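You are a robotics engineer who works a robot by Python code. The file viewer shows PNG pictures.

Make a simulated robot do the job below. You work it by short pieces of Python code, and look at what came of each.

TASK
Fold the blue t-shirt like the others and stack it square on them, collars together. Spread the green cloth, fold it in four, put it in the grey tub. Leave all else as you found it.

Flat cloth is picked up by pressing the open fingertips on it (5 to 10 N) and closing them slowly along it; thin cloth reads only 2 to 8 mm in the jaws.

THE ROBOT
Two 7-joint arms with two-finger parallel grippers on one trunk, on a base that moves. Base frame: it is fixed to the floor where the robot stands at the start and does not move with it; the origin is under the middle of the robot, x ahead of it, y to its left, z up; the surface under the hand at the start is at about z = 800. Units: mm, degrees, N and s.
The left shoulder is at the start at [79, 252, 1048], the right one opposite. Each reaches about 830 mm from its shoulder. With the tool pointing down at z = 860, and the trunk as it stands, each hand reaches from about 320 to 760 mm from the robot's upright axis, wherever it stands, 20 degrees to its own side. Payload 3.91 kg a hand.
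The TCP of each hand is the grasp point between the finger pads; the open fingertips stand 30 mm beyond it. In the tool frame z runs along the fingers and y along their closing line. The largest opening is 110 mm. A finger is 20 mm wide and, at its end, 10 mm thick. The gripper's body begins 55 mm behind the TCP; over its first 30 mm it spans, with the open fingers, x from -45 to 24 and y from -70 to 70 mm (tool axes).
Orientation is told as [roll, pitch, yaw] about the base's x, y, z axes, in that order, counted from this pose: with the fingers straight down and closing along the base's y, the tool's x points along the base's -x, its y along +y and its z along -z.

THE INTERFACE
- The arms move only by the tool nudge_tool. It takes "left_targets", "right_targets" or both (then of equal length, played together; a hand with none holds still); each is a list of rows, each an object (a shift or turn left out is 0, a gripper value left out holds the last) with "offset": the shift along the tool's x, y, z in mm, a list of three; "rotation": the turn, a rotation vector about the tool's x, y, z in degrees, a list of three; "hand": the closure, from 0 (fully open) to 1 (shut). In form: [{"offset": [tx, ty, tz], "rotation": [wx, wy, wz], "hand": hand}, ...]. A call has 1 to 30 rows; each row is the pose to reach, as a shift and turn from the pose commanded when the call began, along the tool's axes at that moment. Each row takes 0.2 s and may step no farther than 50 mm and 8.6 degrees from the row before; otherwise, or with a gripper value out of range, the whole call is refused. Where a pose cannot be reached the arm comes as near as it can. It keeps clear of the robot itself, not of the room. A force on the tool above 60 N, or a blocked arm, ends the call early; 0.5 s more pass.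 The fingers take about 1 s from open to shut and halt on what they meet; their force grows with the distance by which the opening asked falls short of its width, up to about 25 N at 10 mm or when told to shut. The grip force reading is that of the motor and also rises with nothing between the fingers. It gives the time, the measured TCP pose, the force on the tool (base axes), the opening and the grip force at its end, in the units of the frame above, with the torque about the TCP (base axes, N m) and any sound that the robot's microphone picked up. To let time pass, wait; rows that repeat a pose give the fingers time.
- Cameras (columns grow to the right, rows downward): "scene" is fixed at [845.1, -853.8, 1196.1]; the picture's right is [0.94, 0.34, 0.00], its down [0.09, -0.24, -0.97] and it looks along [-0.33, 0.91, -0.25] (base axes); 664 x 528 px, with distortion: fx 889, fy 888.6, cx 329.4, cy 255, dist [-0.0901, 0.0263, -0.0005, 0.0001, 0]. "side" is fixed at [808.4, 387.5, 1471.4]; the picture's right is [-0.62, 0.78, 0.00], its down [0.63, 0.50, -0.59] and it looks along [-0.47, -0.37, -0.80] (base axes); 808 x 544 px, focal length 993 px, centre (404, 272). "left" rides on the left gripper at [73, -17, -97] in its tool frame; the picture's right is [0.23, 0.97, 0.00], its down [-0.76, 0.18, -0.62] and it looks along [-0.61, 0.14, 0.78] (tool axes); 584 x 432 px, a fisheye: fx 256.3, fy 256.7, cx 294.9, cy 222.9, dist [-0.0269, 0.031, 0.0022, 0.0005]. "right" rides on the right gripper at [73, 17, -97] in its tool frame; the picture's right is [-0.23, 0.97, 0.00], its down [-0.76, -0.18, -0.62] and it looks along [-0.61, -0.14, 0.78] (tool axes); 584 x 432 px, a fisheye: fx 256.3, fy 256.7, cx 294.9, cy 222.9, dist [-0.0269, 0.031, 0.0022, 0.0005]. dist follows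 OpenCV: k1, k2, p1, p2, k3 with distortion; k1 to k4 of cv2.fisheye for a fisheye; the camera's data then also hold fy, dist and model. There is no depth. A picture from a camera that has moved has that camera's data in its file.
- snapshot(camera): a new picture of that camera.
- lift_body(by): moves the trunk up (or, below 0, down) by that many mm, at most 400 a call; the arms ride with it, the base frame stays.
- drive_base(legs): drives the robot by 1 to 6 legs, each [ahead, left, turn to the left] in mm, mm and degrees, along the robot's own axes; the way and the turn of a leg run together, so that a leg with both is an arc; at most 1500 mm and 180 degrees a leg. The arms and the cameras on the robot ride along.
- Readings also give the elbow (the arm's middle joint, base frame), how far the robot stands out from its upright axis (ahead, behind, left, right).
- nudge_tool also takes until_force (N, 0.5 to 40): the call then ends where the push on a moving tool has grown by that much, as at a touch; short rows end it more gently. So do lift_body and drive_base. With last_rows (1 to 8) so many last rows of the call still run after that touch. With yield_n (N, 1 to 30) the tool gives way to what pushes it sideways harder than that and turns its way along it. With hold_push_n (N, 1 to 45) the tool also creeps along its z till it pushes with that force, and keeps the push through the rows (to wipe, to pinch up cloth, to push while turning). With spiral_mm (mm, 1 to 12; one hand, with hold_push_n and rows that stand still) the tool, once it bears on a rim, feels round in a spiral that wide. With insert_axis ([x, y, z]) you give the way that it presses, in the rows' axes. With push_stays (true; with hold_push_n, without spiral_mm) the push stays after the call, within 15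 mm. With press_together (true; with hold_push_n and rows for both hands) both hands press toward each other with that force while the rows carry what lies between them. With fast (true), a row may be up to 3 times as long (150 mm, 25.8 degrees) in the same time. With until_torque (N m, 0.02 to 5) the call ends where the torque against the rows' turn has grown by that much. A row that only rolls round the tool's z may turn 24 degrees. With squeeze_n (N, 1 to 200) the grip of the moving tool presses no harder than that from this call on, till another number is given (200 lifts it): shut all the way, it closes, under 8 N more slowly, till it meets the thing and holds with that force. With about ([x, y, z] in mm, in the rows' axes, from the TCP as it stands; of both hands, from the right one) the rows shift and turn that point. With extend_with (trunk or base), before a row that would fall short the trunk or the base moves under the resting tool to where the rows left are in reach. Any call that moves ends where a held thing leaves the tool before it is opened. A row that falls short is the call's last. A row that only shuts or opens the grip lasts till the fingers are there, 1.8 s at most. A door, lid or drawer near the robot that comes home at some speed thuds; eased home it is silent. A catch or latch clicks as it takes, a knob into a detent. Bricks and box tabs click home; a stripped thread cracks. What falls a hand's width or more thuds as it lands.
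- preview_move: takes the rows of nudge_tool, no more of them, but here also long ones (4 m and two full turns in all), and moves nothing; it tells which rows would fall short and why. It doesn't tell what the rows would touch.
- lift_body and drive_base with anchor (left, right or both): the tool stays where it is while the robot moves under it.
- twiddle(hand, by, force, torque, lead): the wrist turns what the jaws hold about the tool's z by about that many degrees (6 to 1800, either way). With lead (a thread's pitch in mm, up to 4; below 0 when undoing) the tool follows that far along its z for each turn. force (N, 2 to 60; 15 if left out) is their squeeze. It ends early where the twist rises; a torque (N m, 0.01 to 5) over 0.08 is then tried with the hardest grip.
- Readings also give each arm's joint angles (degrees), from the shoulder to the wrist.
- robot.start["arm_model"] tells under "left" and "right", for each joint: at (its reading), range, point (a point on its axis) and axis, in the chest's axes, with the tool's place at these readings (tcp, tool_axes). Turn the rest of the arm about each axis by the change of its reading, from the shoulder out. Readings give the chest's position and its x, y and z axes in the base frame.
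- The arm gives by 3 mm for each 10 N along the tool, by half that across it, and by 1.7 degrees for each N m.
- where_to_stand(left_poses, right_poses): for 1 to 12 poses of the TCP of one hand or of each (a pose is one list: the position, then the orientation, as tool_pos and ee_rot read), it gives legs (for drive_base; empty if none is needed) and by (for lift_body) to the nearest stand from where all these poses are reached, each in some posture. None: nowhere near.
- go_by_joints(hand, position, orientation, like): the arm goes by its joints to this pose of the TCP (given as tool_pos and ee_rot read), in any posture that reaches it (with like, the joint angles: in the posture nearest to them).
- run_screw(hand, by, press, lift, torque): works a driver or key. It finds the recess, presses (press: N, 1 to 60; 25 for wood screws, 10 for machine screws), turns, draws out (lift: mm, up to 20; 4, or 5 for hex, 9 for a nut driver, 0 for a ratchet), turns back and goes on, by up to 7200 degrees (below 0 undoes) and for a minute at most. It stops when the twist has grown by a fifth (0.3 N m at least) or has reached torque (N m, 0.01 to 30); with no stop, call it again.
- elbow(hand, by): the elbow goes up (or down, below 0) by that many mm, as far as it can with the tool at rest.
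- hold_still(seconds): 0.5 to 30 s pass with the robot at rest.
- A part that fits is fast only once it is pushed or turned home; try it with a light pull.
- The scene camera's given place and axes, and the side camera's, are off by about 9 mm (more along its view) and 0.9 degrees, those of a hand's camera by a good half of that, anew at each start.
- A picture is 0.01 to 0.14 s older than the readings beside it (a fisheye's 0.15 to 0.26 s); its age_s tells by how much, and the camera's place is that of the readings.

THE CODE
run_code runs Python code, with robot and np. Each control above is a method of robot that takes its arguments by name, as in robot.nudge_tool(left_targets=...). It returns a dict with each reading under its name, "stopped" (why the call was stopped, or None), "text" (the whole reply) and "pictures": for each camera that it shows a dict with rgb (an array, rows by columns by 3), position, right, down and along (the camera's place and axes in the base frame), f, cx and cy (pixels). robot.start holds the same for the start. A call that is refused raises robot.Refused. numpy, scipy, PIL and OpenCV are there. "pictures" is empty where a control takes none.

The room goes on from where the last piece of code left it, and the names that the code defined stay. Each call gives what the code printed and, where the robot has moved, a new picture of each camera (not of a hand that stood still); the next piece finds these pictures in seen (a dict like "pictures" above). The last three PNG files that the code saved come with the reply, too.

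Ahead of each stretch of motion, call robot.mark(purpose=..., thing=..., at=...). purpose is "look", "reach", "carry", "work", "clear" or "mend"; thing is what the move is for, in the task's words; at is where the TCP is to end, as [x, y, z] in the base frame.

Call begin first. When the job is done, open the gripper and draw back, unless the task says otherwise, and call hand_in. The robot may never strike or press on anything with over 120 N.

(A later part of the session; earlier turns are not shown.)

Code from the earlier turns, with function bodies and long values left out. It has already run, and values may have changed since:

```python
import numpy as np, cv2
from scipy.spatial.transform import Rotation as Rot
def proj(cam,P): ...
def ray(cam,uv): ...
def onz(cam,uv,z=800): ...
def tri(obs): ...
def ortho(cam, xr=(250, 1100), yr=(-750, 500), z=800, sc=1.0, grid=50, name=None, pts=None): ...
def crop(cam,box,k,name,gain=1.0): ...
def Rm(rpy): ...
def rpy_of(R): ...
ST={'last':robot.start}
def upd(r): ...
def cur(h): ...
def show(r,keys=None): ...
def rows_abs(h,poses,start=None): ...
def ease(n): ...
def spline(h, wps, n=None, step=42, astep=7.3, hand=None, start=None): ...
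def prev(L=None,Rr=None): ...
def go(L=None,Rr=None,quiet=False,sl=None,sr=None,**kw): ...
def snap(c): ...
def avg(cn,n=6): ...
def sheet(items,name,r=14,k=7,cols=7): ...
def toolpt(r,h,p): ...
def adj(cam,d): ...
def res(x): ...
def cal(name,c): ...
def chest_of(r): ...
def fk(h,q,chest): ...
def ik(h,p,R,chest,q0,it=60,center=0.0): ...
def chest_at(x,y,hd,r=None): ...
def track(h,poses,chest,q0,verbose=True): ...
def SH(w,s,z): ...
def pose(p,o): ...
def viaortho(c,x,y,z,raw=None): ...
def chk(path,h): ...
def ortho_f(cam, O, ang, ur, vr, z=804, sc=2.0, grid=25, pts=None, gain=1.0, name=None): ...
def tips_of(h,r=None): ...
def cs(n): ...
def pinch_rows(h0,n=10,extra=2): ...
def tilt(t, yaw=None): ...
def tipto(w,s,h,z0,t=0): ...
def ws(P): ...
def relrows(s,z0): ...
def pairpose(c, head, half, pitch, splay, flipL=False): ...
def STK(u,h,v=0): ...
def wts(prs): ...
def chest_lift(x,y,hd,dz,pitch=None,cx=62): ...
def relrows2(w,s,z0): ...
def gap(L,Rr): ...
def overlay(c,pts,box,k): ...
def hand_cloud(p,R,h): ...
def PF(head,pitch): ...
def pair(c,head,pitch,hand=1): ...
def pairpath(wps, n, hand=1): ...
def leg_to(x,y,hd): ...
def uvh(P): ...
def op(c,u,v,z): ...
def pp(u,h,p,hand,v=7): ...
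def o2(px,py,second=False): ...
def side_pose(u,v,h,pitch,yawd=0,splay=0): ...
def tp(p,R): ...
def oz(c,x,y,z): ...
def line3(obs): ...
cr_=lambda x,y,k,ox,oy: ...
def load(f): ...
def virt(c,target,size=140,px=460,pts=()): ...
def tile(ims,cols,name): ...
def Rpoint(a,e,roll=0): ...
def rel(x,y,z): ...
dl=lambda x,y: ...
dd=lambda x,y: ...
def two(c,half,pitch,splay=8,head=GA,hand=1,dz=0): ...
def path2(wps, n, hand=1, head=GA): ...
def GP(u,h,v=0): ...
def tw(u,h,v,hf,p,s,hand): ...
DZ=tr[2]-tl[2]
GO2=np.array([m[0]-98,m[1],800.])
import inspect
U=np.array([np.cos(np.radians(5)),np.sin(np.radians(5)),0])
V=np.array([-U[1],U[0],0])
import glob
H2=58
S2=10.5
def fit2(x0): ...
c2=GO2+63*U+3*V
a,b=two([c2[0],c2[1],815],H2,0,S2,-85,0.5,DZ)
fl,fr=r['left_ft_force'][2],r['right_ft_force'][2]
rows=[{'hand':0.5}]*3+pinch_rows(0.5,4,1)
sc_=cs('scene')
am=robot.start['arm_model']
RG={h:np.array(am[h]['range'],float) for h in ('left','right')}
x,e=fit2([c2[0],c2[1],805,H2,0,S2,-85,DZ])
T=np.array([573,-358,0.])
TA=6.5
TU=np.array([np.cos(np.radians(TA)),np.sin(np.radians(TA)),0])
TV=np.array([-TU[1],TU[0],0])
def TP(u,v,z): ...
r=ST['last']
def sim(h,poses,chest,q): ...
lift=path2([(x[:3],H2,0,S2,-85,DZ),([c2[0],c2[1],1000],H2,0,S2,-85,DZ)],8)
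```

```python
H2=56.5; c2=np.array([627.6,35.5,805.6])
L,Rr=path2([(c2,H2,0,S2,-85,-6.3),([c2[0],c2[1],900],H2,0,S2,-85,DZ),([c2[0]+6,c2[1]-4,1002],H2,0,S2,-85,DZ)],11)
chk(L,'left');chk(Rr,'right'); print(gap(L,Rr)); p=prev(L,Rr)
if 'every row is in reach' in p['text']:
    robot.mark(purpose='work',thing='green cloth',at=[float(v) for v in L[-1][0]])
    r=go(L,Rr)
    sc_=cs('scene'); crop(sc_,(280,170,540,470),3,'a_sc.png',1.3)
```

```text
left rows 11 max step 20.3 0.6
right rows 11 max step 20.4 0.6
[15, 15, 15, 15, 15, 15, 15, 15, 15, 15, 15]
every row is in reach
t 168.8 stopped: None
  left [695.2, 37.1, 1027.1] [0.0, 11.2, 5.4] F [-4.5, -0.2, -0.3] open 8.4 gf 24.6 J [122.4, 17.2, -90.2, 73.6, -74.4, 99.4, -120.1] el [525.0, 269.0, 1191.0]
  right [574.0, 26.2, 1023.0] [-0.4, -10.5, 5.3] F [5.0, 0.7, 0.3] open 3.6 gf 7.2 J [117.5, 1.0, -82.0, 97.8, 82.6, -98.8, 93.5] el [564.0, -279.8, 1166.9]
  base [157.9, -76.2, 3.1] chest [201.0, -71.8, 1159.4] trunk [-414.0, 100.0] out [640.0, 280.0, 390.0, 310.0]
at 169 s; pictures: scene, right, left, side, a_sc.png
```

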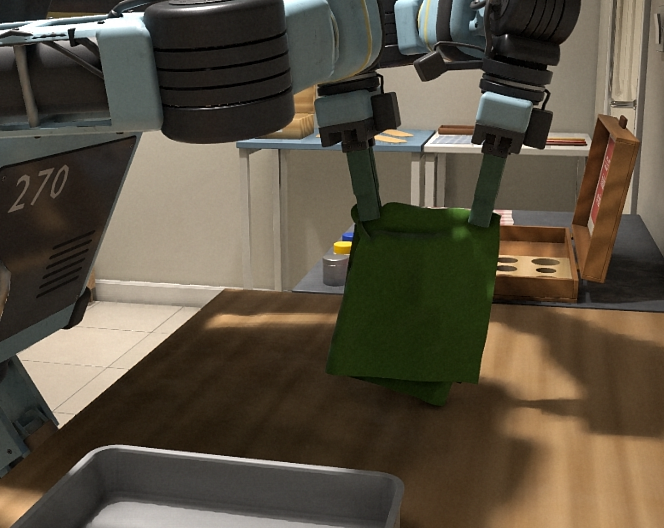

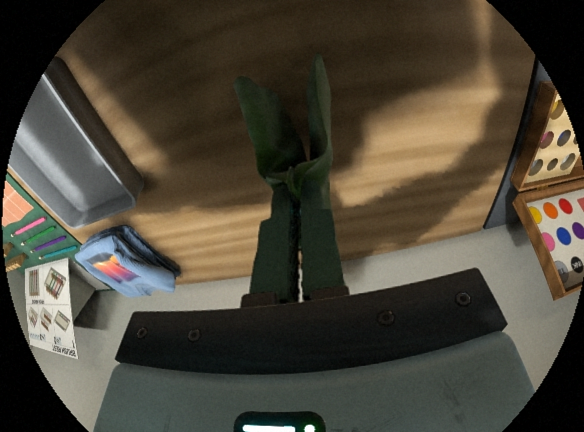

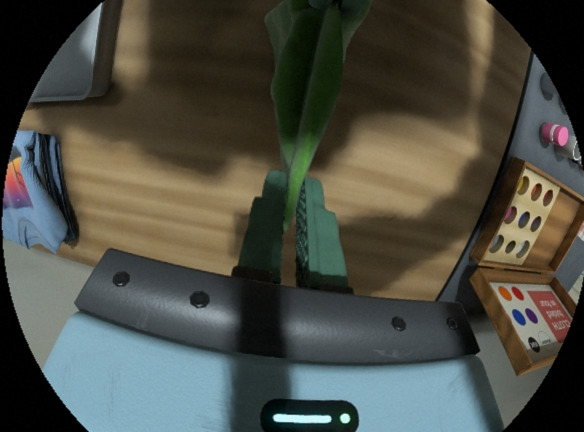

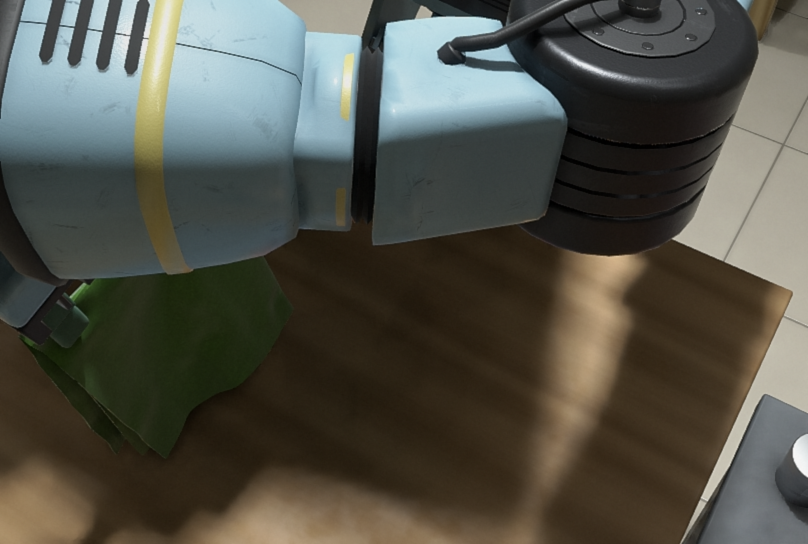

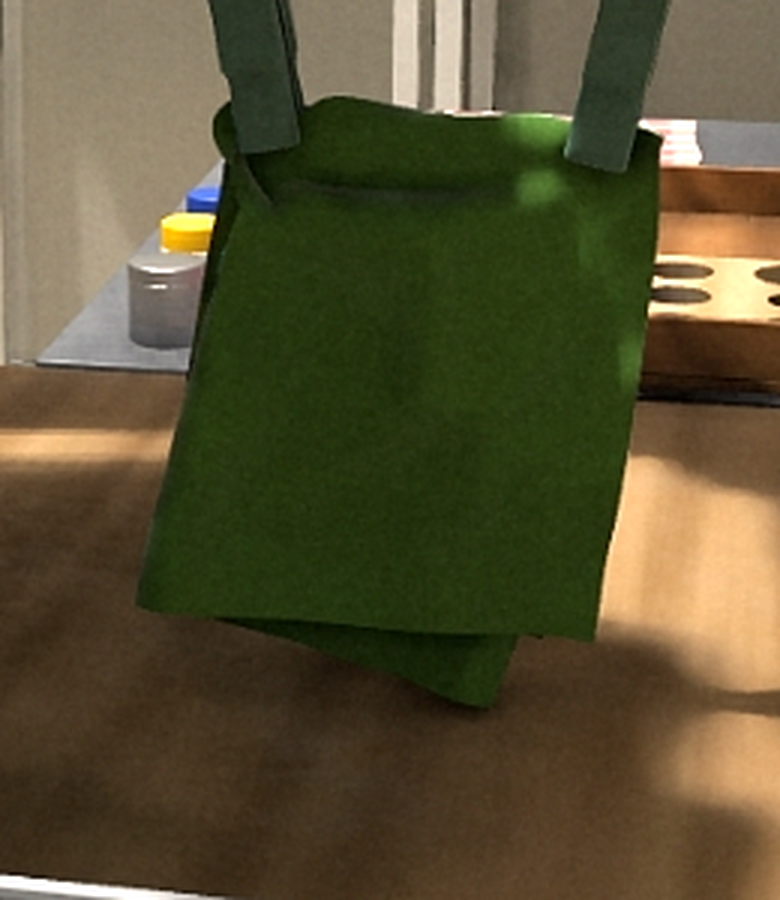

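```python
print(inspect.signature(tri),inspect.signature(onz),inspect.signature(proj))
sd=cs('side'); rc=cs('right'); lc=cs('left')
crop(rc,(210,35,370,215),5,'a_r.png',2.0)
crop(lc,(220,0,400,240),4,'a_l.png',2.0)
crop(sd,(0,240,320,480),3,'a_s.png',2.5)
def ray(cam,px):
    a=onz(cam,px,0.0); o=np.array(cam['position']); d=a-o; return o,d/np.linalg.norm(d)
for nm,px in (('fold corner',(280+137/3,170+607/3)),('outer corner',(280+595/3,170+642/3)),('inner corner',(280+492/3,170+710/3)),('top far',(280+662/3,170+135/3)),('top near',(280+214/3,170+118/3))):
    o,d=ray(sc_,px)
    print(nm,[ (v,np.round([((o+d*((v-(o-GO2)@V)/(d@V)))-GO2)@U,(o+d*((v-(o-GO2)@V)/(d@V)))[2]]).tolist()) for v in (0,-20,-40)])
print(np.round([[ (p-GO2)@U,(p-GO2)@V,p[2]] for p in tips_of('left')+tips_of('right')],1)[[0,4,8,12]])
```

```text
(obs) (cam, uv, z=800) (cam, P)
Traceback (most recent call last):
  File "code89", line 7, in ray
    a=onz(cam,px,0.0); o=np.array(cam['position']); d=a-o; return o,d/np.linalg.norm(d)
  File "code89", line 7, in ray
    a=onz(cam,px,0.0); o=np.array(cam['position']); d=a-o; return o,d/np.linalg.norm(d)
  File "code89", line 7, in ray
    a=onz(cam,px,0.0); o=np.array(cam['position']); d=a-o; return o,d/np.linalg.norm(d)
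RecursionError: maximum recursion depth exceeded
at 171 s; pictures: a_r.png, a_l.png, a_s.png
```

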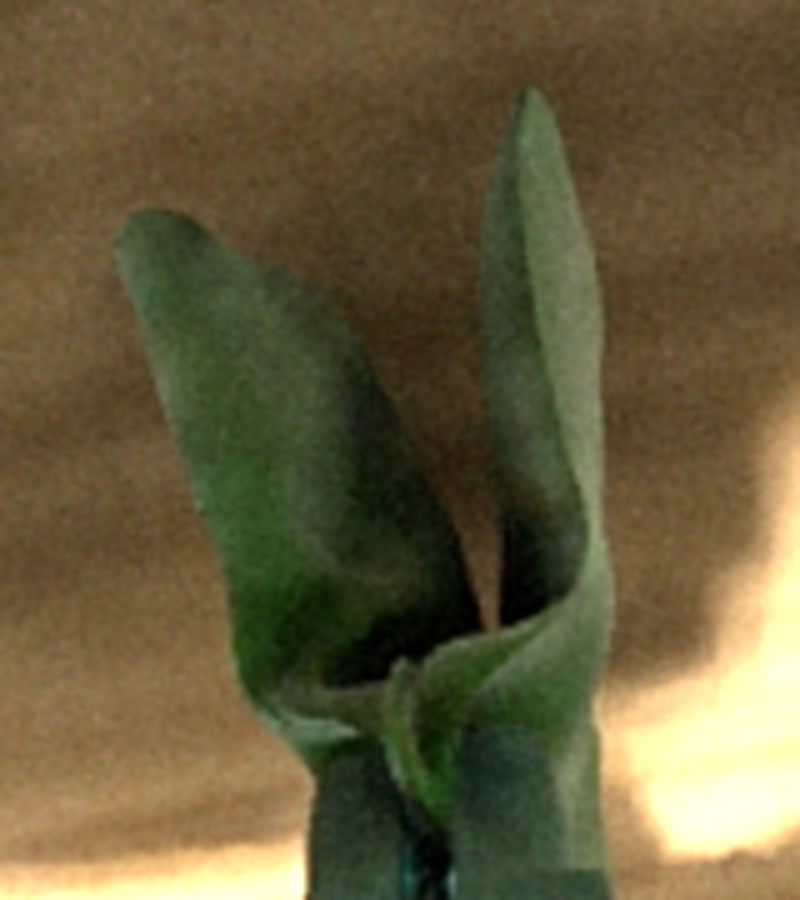

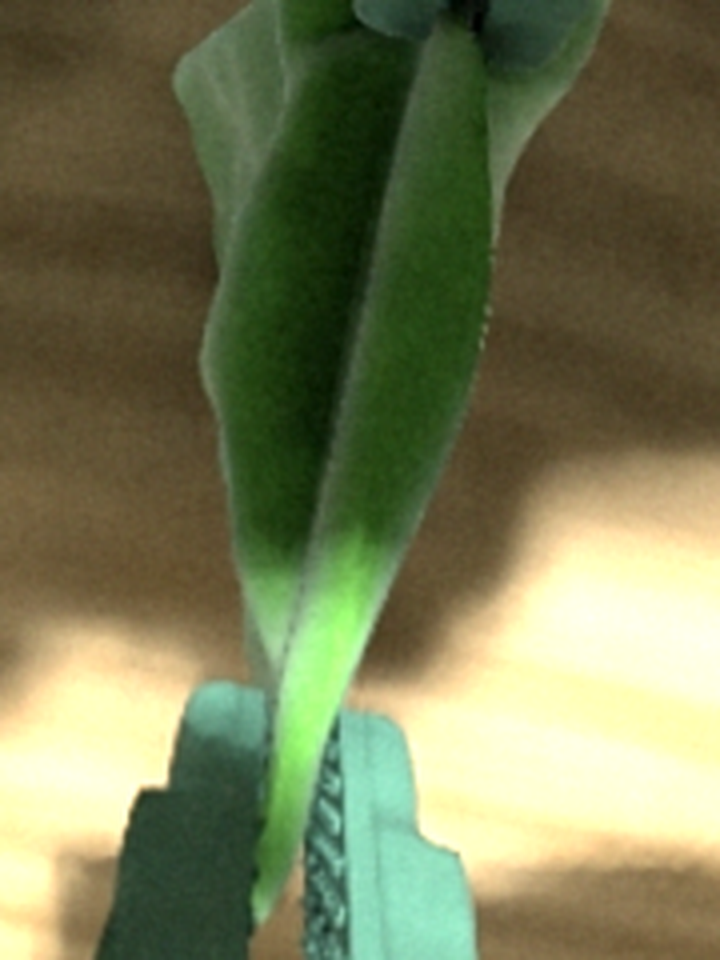

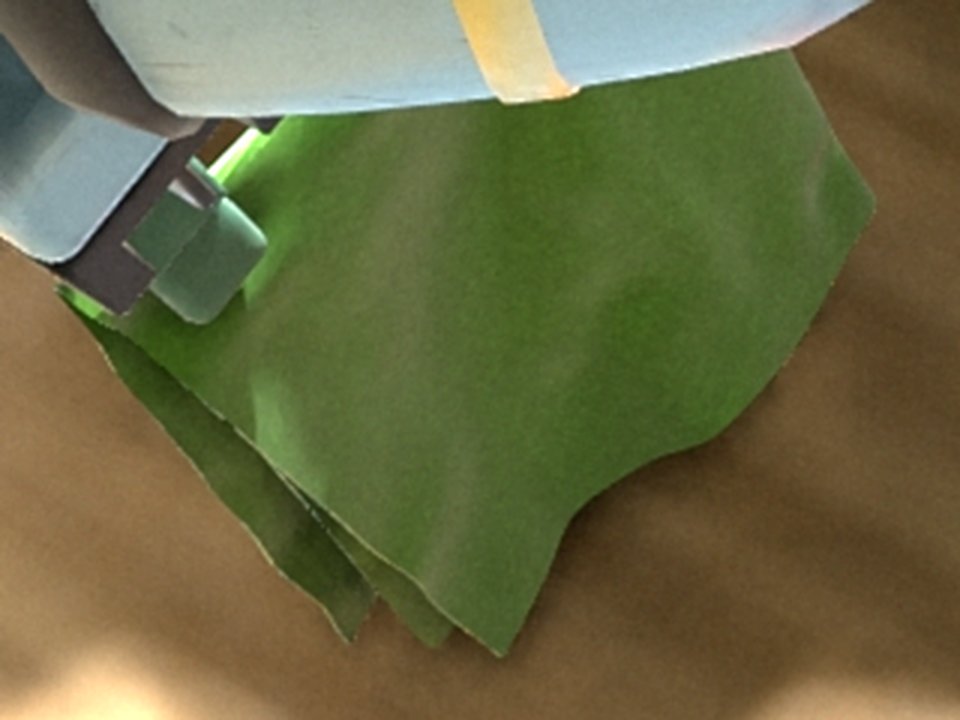

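```python
for fn in sorted(glob.glob('helper*.py')):
    s=open(fn).read(); i=s.find('def ray(')
    if i>=0:
        j=s.find('\ndef ',i+5); src=s[i:j if j>0 else None]; print(fn,src); exec(src)
def ray_od(cam,px):
    a=onz(cam,px,0.0); o=np.array(cam['position']); d=a-o; return o,d/np.linalg.norm(d)
print(onz(sc_,(400,400),801))
for nm,px in (('fold corner',(280+137/3,170+607/3)),('outer corner',(280+595/3,170+642/3)),('inner corner',(280+492/3,170+710/3)),('top far',(280+662/3,170+135/3)),('top near',(280+214/3,170+118/3))):
    o,d=ray_od(sc_,px)
    print(nm,[ (v,np.round([((o+d*((v-(o-GO2)@V)/(d@V)))-GO2)@U,(o+d*((v-(o-GO2)@V)/(d@V)))[2]]).tolist()) for v in (0,-20,-40)])
print(np.round([[ (p-GO2)@U,(p-GO2)@V,p[2]] for p in tips_of('left')+tips_of('right')],1)[[0,4,8,12]])
r=robot.snapshot(camera='scene'); print({k:v for k,v in r.items() if k not in('pictures',)})
```

```text
helper.py def ray(cam,uv):
    fx=cam['f']; fy=cam.get('fy',fx); m=cam.get('model')
    a=(uv[0]-cam['cx'])/fx; b=(uv[1]-cam['cy'])/fy
    if m=='fisheye':
        td=np.hypot(a,b)+1e-12; th=td; k=cam['dist']
        for i in range(30):
            f=th*(1+k[0]*th**2+k[1]*th**4+k[2]*th**6+k[3]*th**8)-td
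            df=1+3*k[0]*th**2+5*k[1]*th**4+7*k[2]*th**6+9*k[3]*th**8
            th-=f/df
        d=np.array([a/td*np.sin(th),b/td*np.sin(th),np.cos(th)])
    elif m=='radial':
        p=cv2.undistortPoints(np.array([[[uv[0],uv[1]]]],float),np.array([[fx,0,cam['cx']],[0,fy,cam['cy']],[0,0,1]]),np.asarray(cam['dist'],float))[0,0]
        d=np.array([p[0],p[1],1.])
    else: d=np.array([a,b,1.])
    D=d[0]*np.asarray(cam['right'])+d[1]*np.asarray(cam['down'])+d[2]*np.asarray(cam['along'])
    return D/np.linalg.norm(D)
[617.88990199  13.57392163 801.        ]
fold corner [(0, [-37.0, 818.0]), (-20, [-32.0, 826.0]), (-40, [-26.0, 835.0])]
outer corner [(0, [134.0, 820.0]), (-20, [135.0, 829.0]), (-40, [137.0, 837.0])]
inner corner [(0, [97.0, 790.0]), (-20, [100.0, 799.0]), (-40, [102.0, 808.0])]
top far [(0, [150.0, 1008.0]), (-20, [151.0, 1012.0]), (-40, [152.0, 1016.0])]
top near [(0, [-7.0, 1007.0]), (-20, [-3.0, 1011.0]), (-40, [2.0, 1015.0])]
[[134.2  -5.4 995.7]
 [114.6  -5.5 999.6]
 [ 23.9  -3.4 995.3]
 [  4.2  -3.5 991.7]]
{'stopped': None, 'text': 'taken', 'taken': ''}
at 171 s; pictures: none, as the robot has not moved
```

```python
def uvz(p): p=np.asarray(p); return np.round([(p-GO2)@U,(p-GO2)@V,p[2]],0).tolist()
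def t2(obs):
    t=tri(obs); p=t[0] if isinstance(t,tuple) else t
    return uvz(p),(np.round(t[1],1) if isinstance(t,tuple) else None)
print('right-outer far',t2([(sd,(116.7,453.3)),(sc_,(478.3,384))]))
print('right fold corner',t2([(rc,(238,78)),(sc_,(325.7,372.3))]))
print('left fold corner',t2([(rc,(316,53)),(sd,(292,309))]))
for nm,px in (('left outer',(166.7,458.3)),('left inner',(146.7,455))):
    print(nm,[uvz(onz(sd,px,z)) for z in (810,820,830,840)])
print(ST['last']['right_opening'])
```

```text
right-outer far ([132.0, -7.0, 824.0], array([2.4, 2.4]))
right fold corner ([-24.0, -52.0, 839.0], array([0.7, 0.7]))
left fold corner ([-31.0, 31.0, 840.0], array([0.5, 0.5]))
left outer [[109.0, 19.0, 810.0], [112.0, 24.0, 820.0], [114.0, 28.0, 830.0], [117.0, 33.0, 840.0]]
left inner [[115.0, 5.0, 810.0], [118.0, 10.0, 820.0], [120.0, 15.0, 830.0], [123.0, 20.0, 840.0]]
3.6
at 171 s; pictures: none, as the robot has not moved
```

```python
S=(135,-225,-12); r=ST['last']; bx,by,bh=r['robot x, y, heading']
def from_stand(P,S):
    Z=Rot.from_euler('z',bh-S[2],degrees=True).as_matrix()
    return Z@(np.asarray(P)-np.array([S[0],S[1],0]))+np.array([bx,by,0])
Pc=from_stand(TP(95,0,1072),S); hc=TA+bh-S[2]; print(Pc,hc)
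x,e=fit2([633,31,1000,H2,0,S2,-85,DZ]); print(x.round(1),e)
H3=54.0; S3=11.5
wps=[(x[:3],x[3],0,x[5],x[6],x[7]),([x[0]+2,x[1]-2,1028],H3,0,S3,-83,-8),([668,-12,1062],H3,2,S3,-35,-10),(Pc,H3,8,S3,hc,-11)]
L,Rr=path2(wps,24)
chk(L,'left');chk(Rr,'right'); print(gap(L,Rr)); p=prev(L,Rr)
ch=chest_at(*S)
for i,(h,pp) in enumerate((('left',L),('right',Rr))):
    q,w,js,err,el=sim(h,pp,chest_of(r),r[h+'_joint angles']); print(h,q.round(),w,js,err,el[-1].round())
    d=path2([(TP(95,0,1072),H3,8,S3,TA,-11),(TP(110,0,1000),H3,20,S3,TA,-11),(TP(15,0,895),H3,24,S3,TA,-9),(TP(-82,0,818),H3,20,S3,TA,-6)],30)
    q,w,js,err,el=sim(h,d[i],ch,q); print('  drape',q.round(),w,js,err,el[0].round(),el[-1].round())
print(leg_to(*S))
```

```text
[ 703.75287813  -55.53505262 1072.        ] 21.6
[ 6.346e+02  3.150e+01  9.976e+02  5.520e+01  2.000e-01  1.080e+01
 -8.470e+01 -4.100e+00] 0.6246941618726687
left rows 24 max step 16.1 5.9
right rows 24 max step 14.4 5.9
[15, 16, 16, 16, 16, 17, 17, 17, 17, 17, 17, 17, 17, 17, 17, 17, 17, 17, 17, 17, 17, 17, 17, 17]
every row is in reach
left [137.  23. -95.  94. -78.  80.  -1.] 13 6 0.1 [ 496.  297. 1266.]
  drape [ 116.    6. -116.  124. -127.   77.   53.] 20 4 0.2 [ 560.   48. 1264.] [ 576.  -50. 1141.]
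right [117.  22. -71.  82.  92. -96. -48.] 15 6 0.3 [ 557. -403. 1171.]
  drape [ 86.  49. -86. 132.  50. -70. -26.] 12 4 0.2 [ 433. -647. 1166.] [ 301. -753. 1034.]
[-11.318436409348728, -150.56357277196855, -15.1]
at 171 s; pictures: scene, side
```

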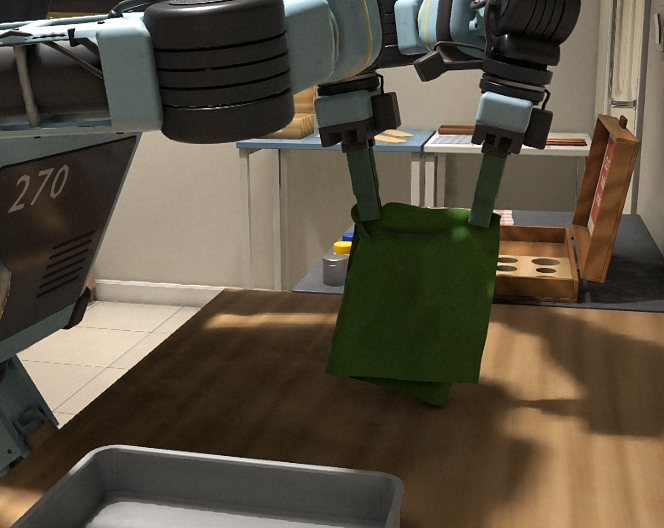

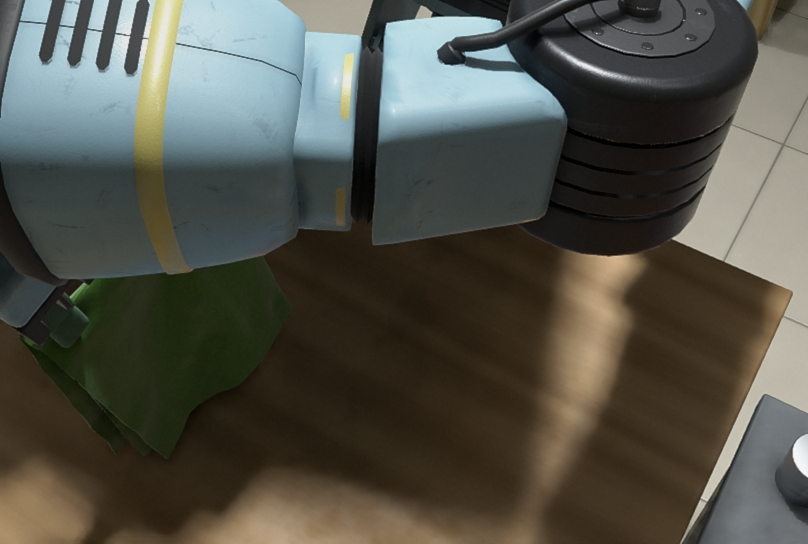

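```python
H3=53.0; S3=12
wps=[(x[:3],x[3],0,x[5],x[6],x[7]),([x[0]+2,x[1]-2,1028],H3,0,S3,-83,-8),([668,-12,1062],H3,2,S3,-35,-10),(Pc,H3,8,S3,hc,-11)]
L,Rr=path2(wps,23)
chk(L,'left');chk(Rr,'right'); print(min(gap(L,Rr)))
robot.mark(purpose='carry',thing='green cloth',at=[float(v) for v in L[-1][0]])
r=go(L,Rr)
```

```text
left rows 23 max step 16.8 6.1
right rows 23 max step 14.7 6.1
15
t 175.9 stopped: None
  left [679.1, -1.6, 1101.6] [-8.6, 12.2, 109.4] F [-0.2, 0.0, -0.6] open 3.6 gf 25.2 J [136.4, 22.9, -95.4, 94.3, -78.4, 79.1, -1.5] el [496.0, 299.0, 1266.0]
  right [721.5, -112.8, 1087.5] [-7.6, -12.3, 113.1] F [-0.1, 0.6, 0.2] open 3.6 gf 6.7 J [117.5, 22.6, -72.8, 82.2, 94.1, -94.4, -48.3] el [554.8, -406.0, 1176.1]
  base [157.9, -76.2, 3.1] chest [200.3, -71.8, 1162.5] trunk [-414.0, 100.0] out [620.0, 280.0, 420.0, 430.0]
at 176 s; pictures: scene, right, left, side
```

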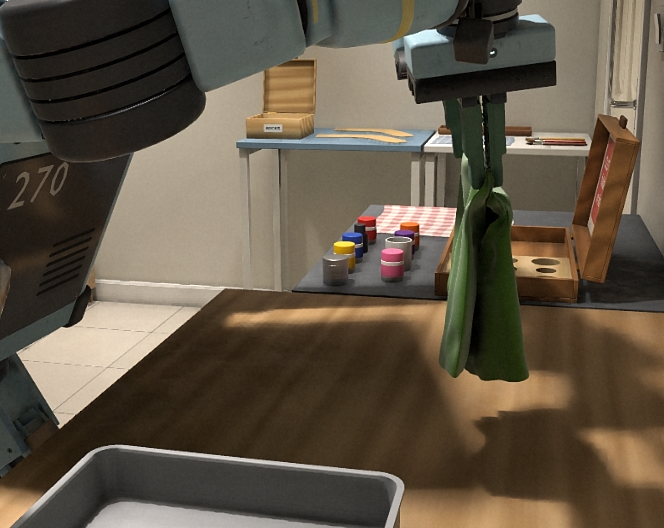

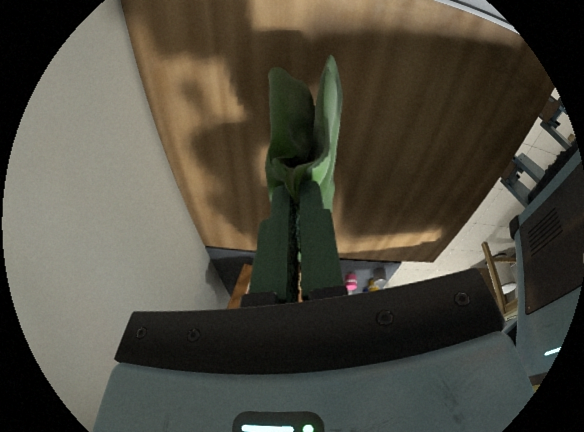

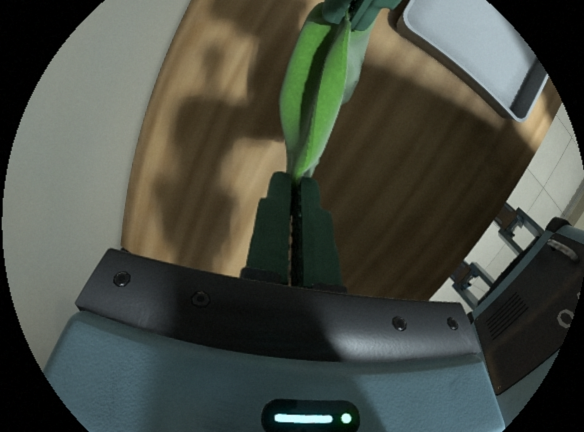

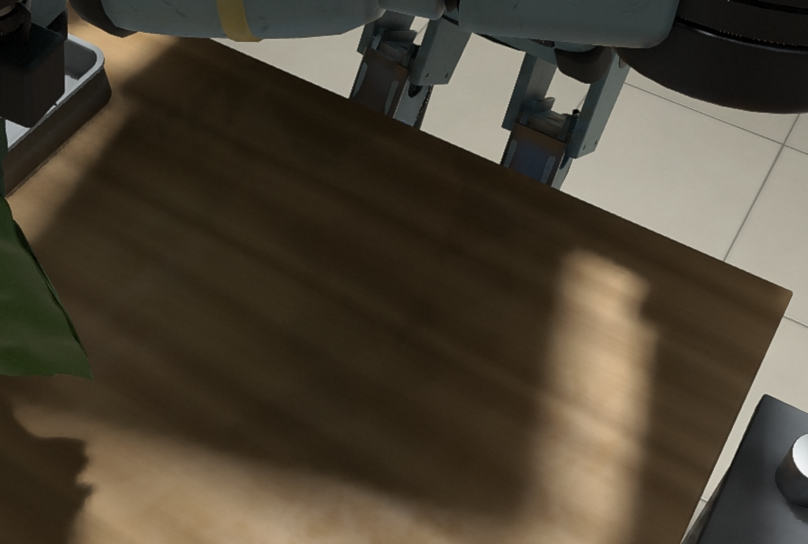

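```python
robot.mark(purpose='carry',thing='green cloth',at=[float(v) for v in TP(95,58,1100)])
r=upd(robot.drive_base(legs=[leg_to(*S)])); show(r)
def tuv(p): p=np.asarray(p); return np.round([(p-T)@TU,(p-T)@TV,p[2]],0).tolist()
x,e=fit2(list(TP(95,0,1072))+[H3,8,S3,TA,-11]); print(tuv(x[:3]),x[3:].round(1),e)
rc=cs('right'); lc=cs('left')
ortho_f(rc,T,TA,(-200,260),(-220,220),z=848,sc=2.0,gain=1.3,name='a_r.png')
ortho_f(lc,T,TA,(-200,260),(-220,220),z=848,sc=2.0,gain=1.3,name='a_l.png')
```

```text
t 179.1 stopped: None
  left [657.8, -287.6, 1101.8] [-8.5, 11.9, 94.3] F [0.0, 0.1, -0.6] open 3.6 gf 24.9 J [136.4, 22.8, -95.4, 94.0, -78.2, 79.4, -1.5] el [559.1, 49.9, 1267.1]
  right [669.7, -405.7, 1088.1] [-7.9, -12.0, 97.9] F [0.2, 0.4, 0.1] open 3.6 gf 6.1 J [117.6, 22.6, -72.9, 82.5, 93.8, -94.4, -48.1] el [432.1, -645.9, 1176.0]
  base [135.9, -223.0, -12.0] chest [177.2, -230.3, 1162.4] trunk [-416.0, 98.0] out [610.0, 280.0, 420.0, 430.0]
[96.0, 1.0, 1073.0] [ 53.1   8.   12.1   6.1 -13.7] 0.5592679987770952
at 180 s; pictures: scene, right, left, side, a_r.png, a_l.png
```

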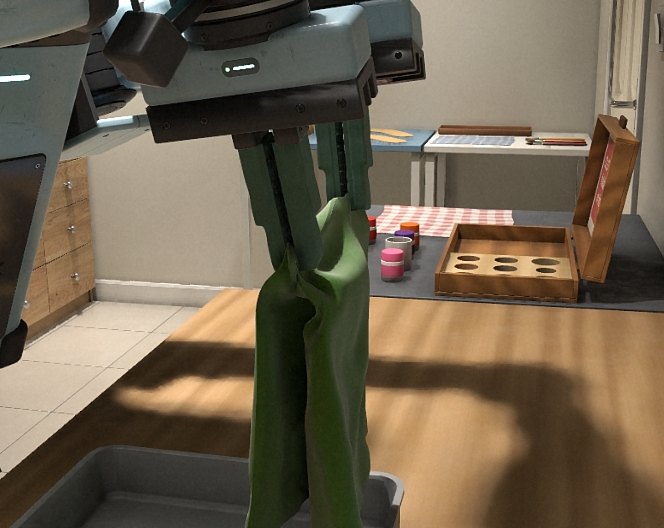

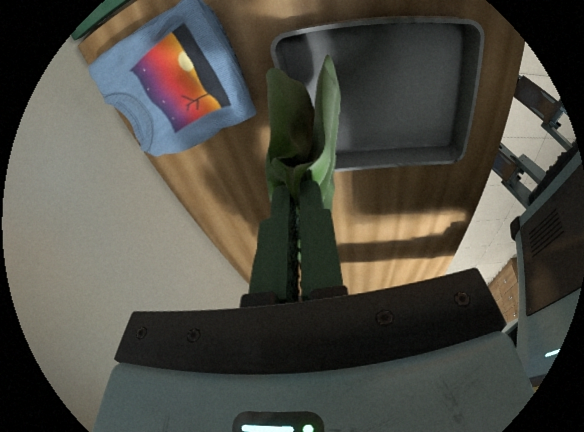

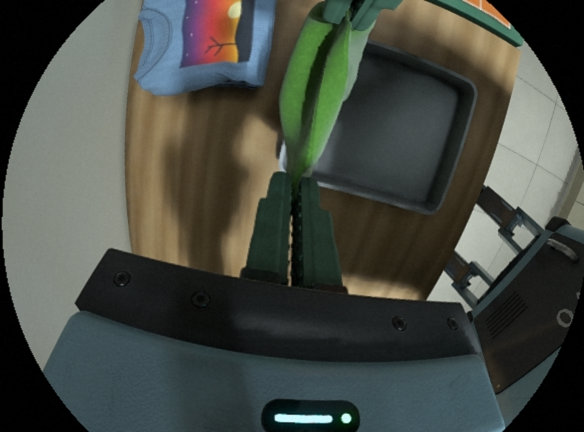

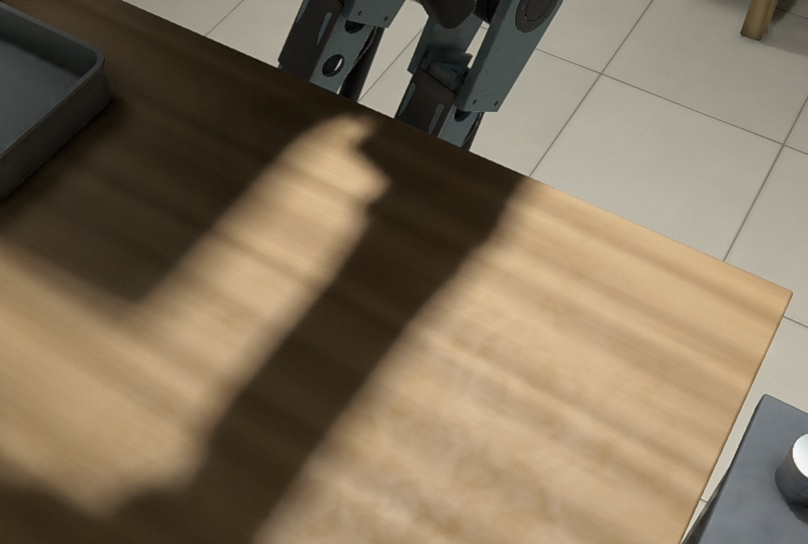

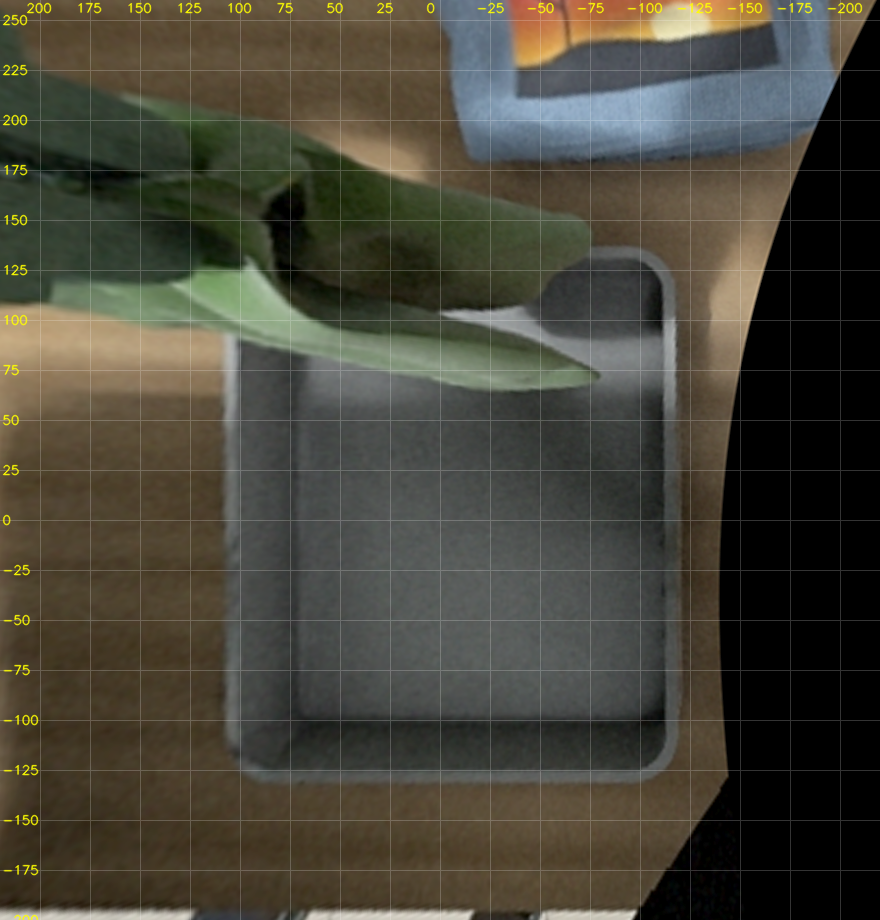

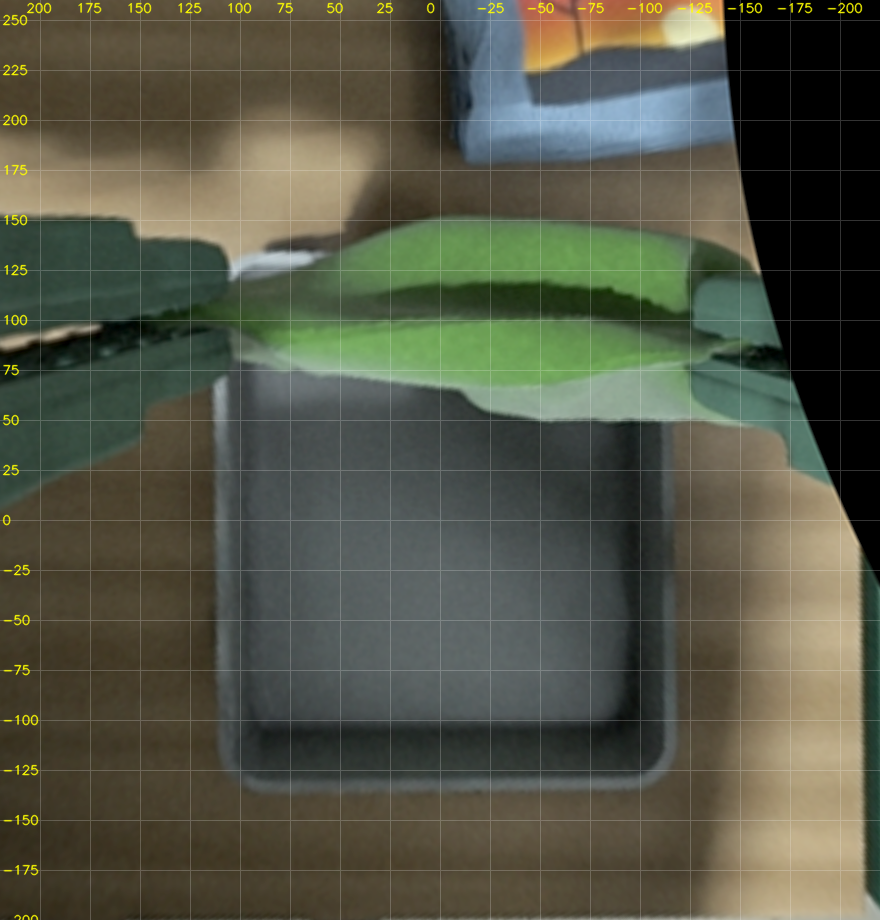

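```python
ortho_f(lc,T,TA,(-160,160),(-150,150),z=805,sc=3.0,gain=2.0,name='a_l.png')
ortho_f(rc,T,TA,(-160,160),(-150,150),z=805,sc=3.0,gain=2.0,name='a_r.png')
for nm,px in (('near half corner',(330,56)),('far half corner',(274,69))):
    print(nm,[tuv(onz(rc,px,z)) for z in (890,900,910)])
print(tuv(rc['position']),tuv(lc['position']))
print([tuv(p) for p in tips_of('left')+tips_of('right')])
sc_=cs('scene'); crop(sc_,(220,170,420,528),3,'a_sc.png',1.6)
```

```text
near half corner [[67.0, -88.0, 890.0], [67.0, -90.0, 900.0], [67.0, -93.0, 910.0]]
far half corner [[129.0, -84.0, 890.0], [126.0, -87.0, 900.0], [124.0, -89.0, 910.0]]
[65.0, -157.0, 1165.0] [93.0, 9.0, 1214.0]
[[99.0, 64.0, 1071.0], [108.0, 64.0, 1072.0], [95.0, 64.0, 1070.0], [85.0, 64.0, 1069.0], [98.0, 44.0, 1075.0], [108.0, 44.0, 1077.0], [94.0, 44.0, 1075.0], [84.0, 44.0, 1073.0], [96.0, -42.0, 1061.0], [106.0, -42.0, 1063.0], [93.0, -42.0, 1061.0], [83.0, -42.0, 1060.0], [97.0, -62.0, 1057.0], [107.0, -62.0, 1059.0], [93.0, -62.0, 1057.0], [83.0, -62.0, 1055.0]]
at 181 s; pictures: a_l.png, a_r.png, a_sc.png
```

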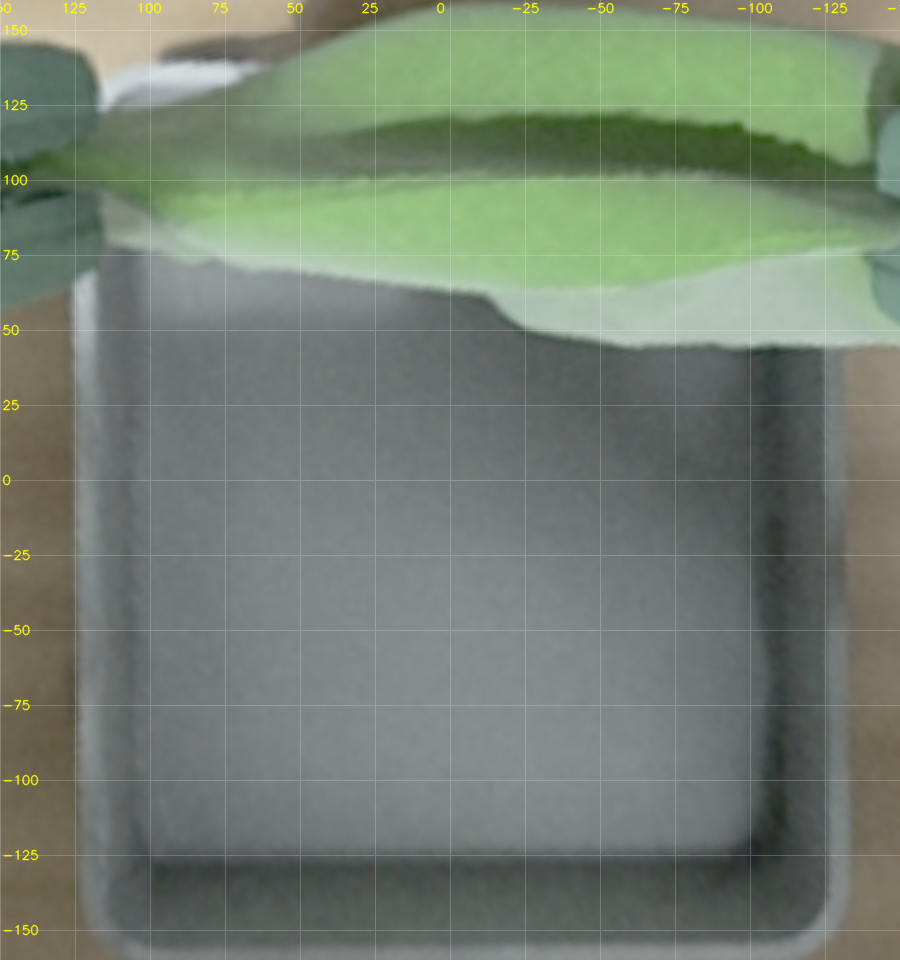

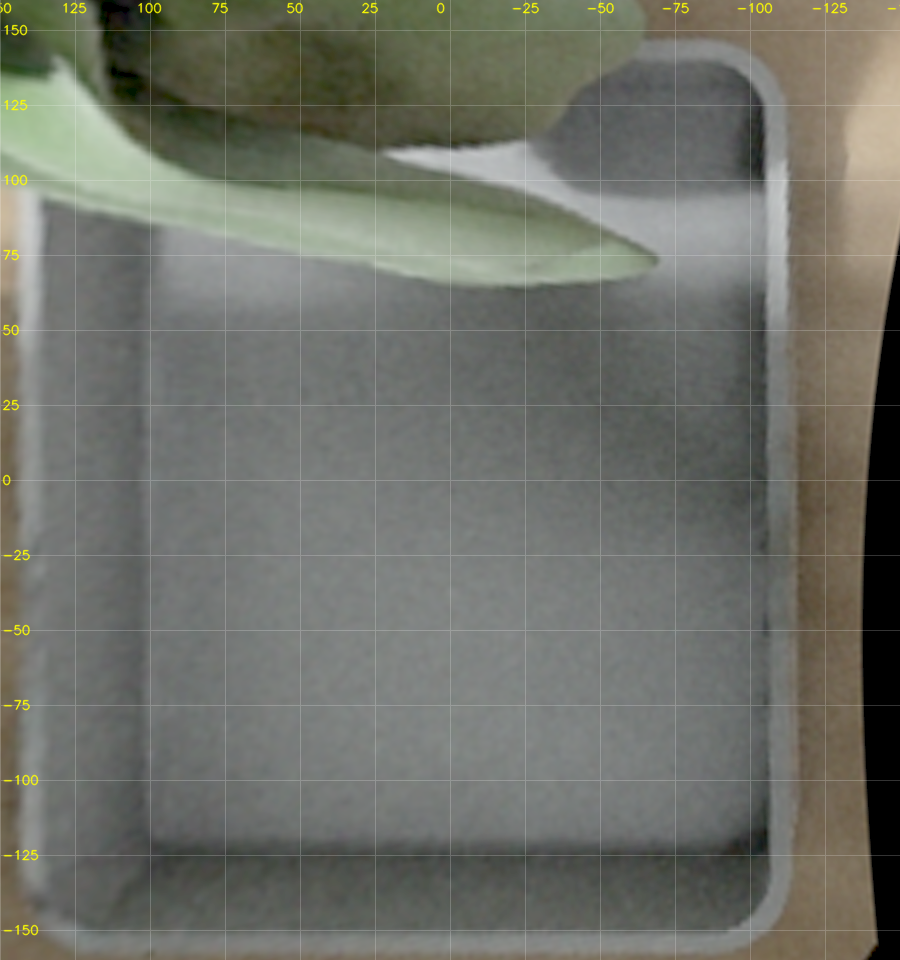

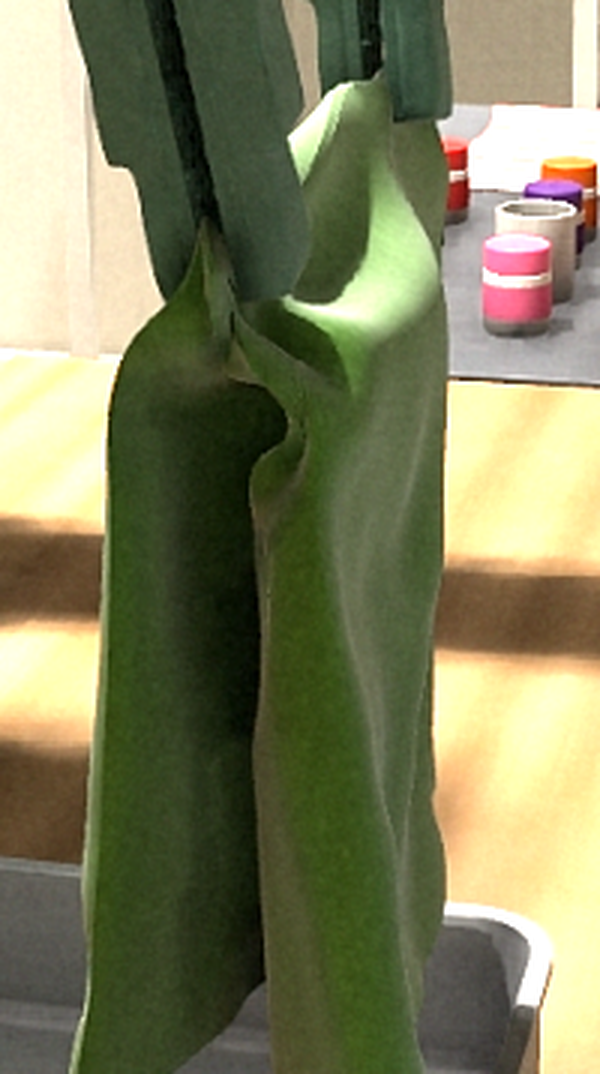

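```python
x,e=fit2(list(TP(95,0,1072))+[H3,8,S3,TA,-11])
W=[(x[:3],x[3],x[4],x[5],x[6],x[7]),(TP(122,0,1028),H3,19,S3,TA,-12),(TP(121,0,992),H3,26,S3,TA,-12),(TP(100,0,974),H3,28,S3,TA,-12),(TP(52,-1,941),H3,28,S3,TA,-11)]
W2=[W[-1],(TP(-2,-2,892),H3,28,S3,TA,-10),(TP(-48,-3,846),H3,25,S3,TA,-8),(TP(-81,-4,821),H3,22,S3,TA,-6)]
L,Rr=path2(W,14); L2,R2=path2(W2,13)
chk(L+L2,'left');chk(Rr+R2,'right'); print(min(gap(L+L2,Rr+R2))); p=prev(L+L2,Rr+R2)
r=ST['last']
for h,pp in (('left',L+L2),('right',Rr+R2)):
    q,w,js,err,el=sim(h,pp,chest_of(r),r[h+'_joint angles']); print(h,q.round(),w,js,err,el[-1].round())
print([tuv((a[0]+30*a[1][:,2]+b[0]+30*b[1][:,2])/2) for a,b in zip(L+L2,Rr+R2)])
# lowest point of the hands' bodies over the rim at the end
for h,ps in (('left',L2[-1]),('right',R2[-1])):
    c=hand_cloud(ps[0],ps[1],h); lo=c[(c-ps[0])@ps[1][:,2]<-54]; print(h,tuv(lo[lo[:,2].argmin()]))
```

```text
left rows 27 max step 16.2 3.1
right rows 27 max step 16.2 3.1
15
every row is in reach
left [ 115.    5. -116.  123. -129.   78.   54.] 21 4 0.3 [ 574.  -57. 1142.]
right [ 87.  51. -88. 132.  48. -67. -25.] 12 4 0.3 [ 295. -757. 1044.]
[[101.0, 1.0, 1061.0], [110.0, 0.0, 1051.0], [117.0, 0.0, 1040.0], [121.0, 0.0, 1029.0], [122.0, 0.0, 1016.0], [122.0, -0.0, 1001.0], [121.0, 0.0, 987.0], [114.0, 0.0, 977.0], [101.0, 0.0, 969.0], [90.0, -0.0, 960.0], [78.0, -0.0, 952.0], [67.0, -1.0, 945.0], [57.0, -1.0, 939.0], [52.0, -1.0, 936.0], [46.0, -1.0, 930.0], [35.0, -1.0, 921.0], [24.0, -1.0, 911.0], [13.0, -2.0, 901.0], [1.0, -2.0, 890.0], [-10.0, -2.0, 880.0], [-20.0, -2.0, 869.0], [-31.0, -3.0, 858.0], [-42.0, -3.0, 847.0], [-53.0, -3.0, 838.0], [-65.0, -3.0, 829.0], [-75.0, -4.0, 822.0], [-81.0, -4.0, 818.0]]
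left [-175.0, 92.0, 867.0]
right [-175.0, -100.0, 861.0]
at 181 s; pictures: scene, side
```

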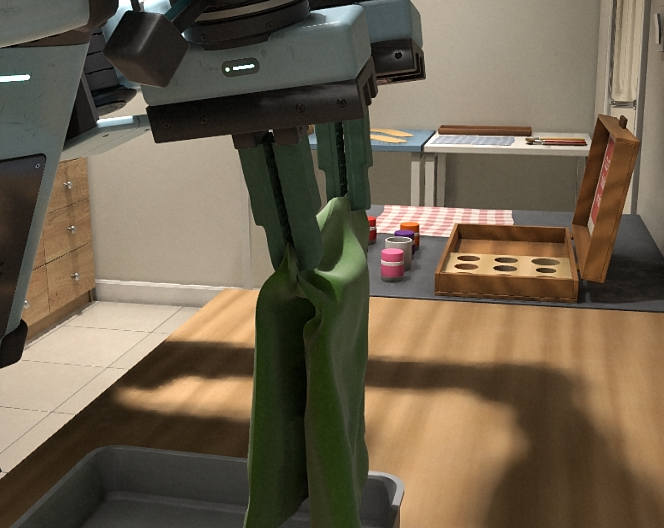

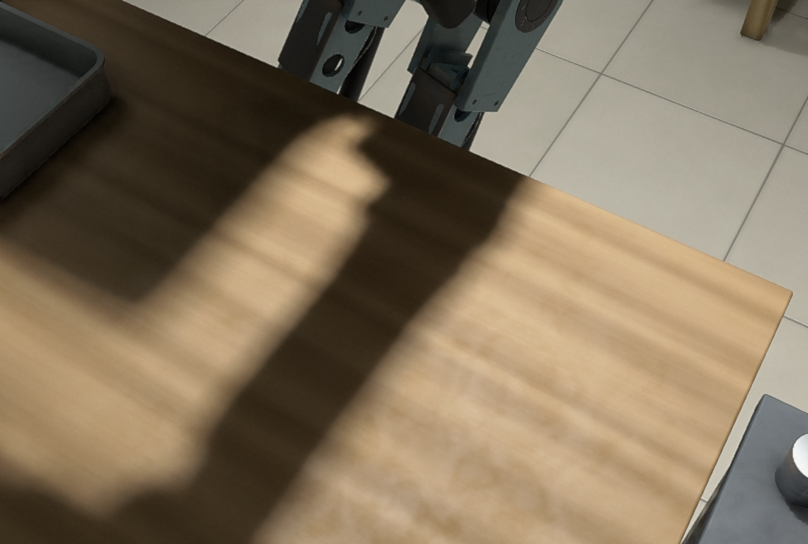

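```python
robot.mark(purpose='carry',thing='green cloth',at=[float(v) for v in L2[-1][0]])
r=go(L,Rr)
rc=cs('right'); lc=cs('left')
crop(rc,(130,0,470,260),3,'a_r.png',2.0)
crop(lc,(150,0,490,260),3,'a_l.png',2.0)
```

```text
t 184.1 stopped: None
  left [604.2, -296.5, 967.3] [-28.5, 10.6, 90.7] F [-0.3, -0.3, -0.7] open 3.6 gf 24.8 J [129.7, 17.9, -108.9, 116.9, -115.2, 73.6, 30.8] el [573.0, 20.2, 1228.0]
  right [617.3, -414.0, 955.8] [-28.3, -10.8, 102.2] F [0.1, 0.6, -0.2] open 3.6 gf 6.9 J [100.4, 39.2, -78.7, 114.9, 64.7, -70.6, -35.6] el [365.9, -719.9, 1090.0]
  base [135.9, -223.1, -12.0] chest [176.9, -230.1, 1163.2] trunk [-416.0, 98.0] out [550.0, 280.0, 390.0, 510.0]
at 184 s; pictures: scene, right, left, side, a_r.png, a_l.png
```

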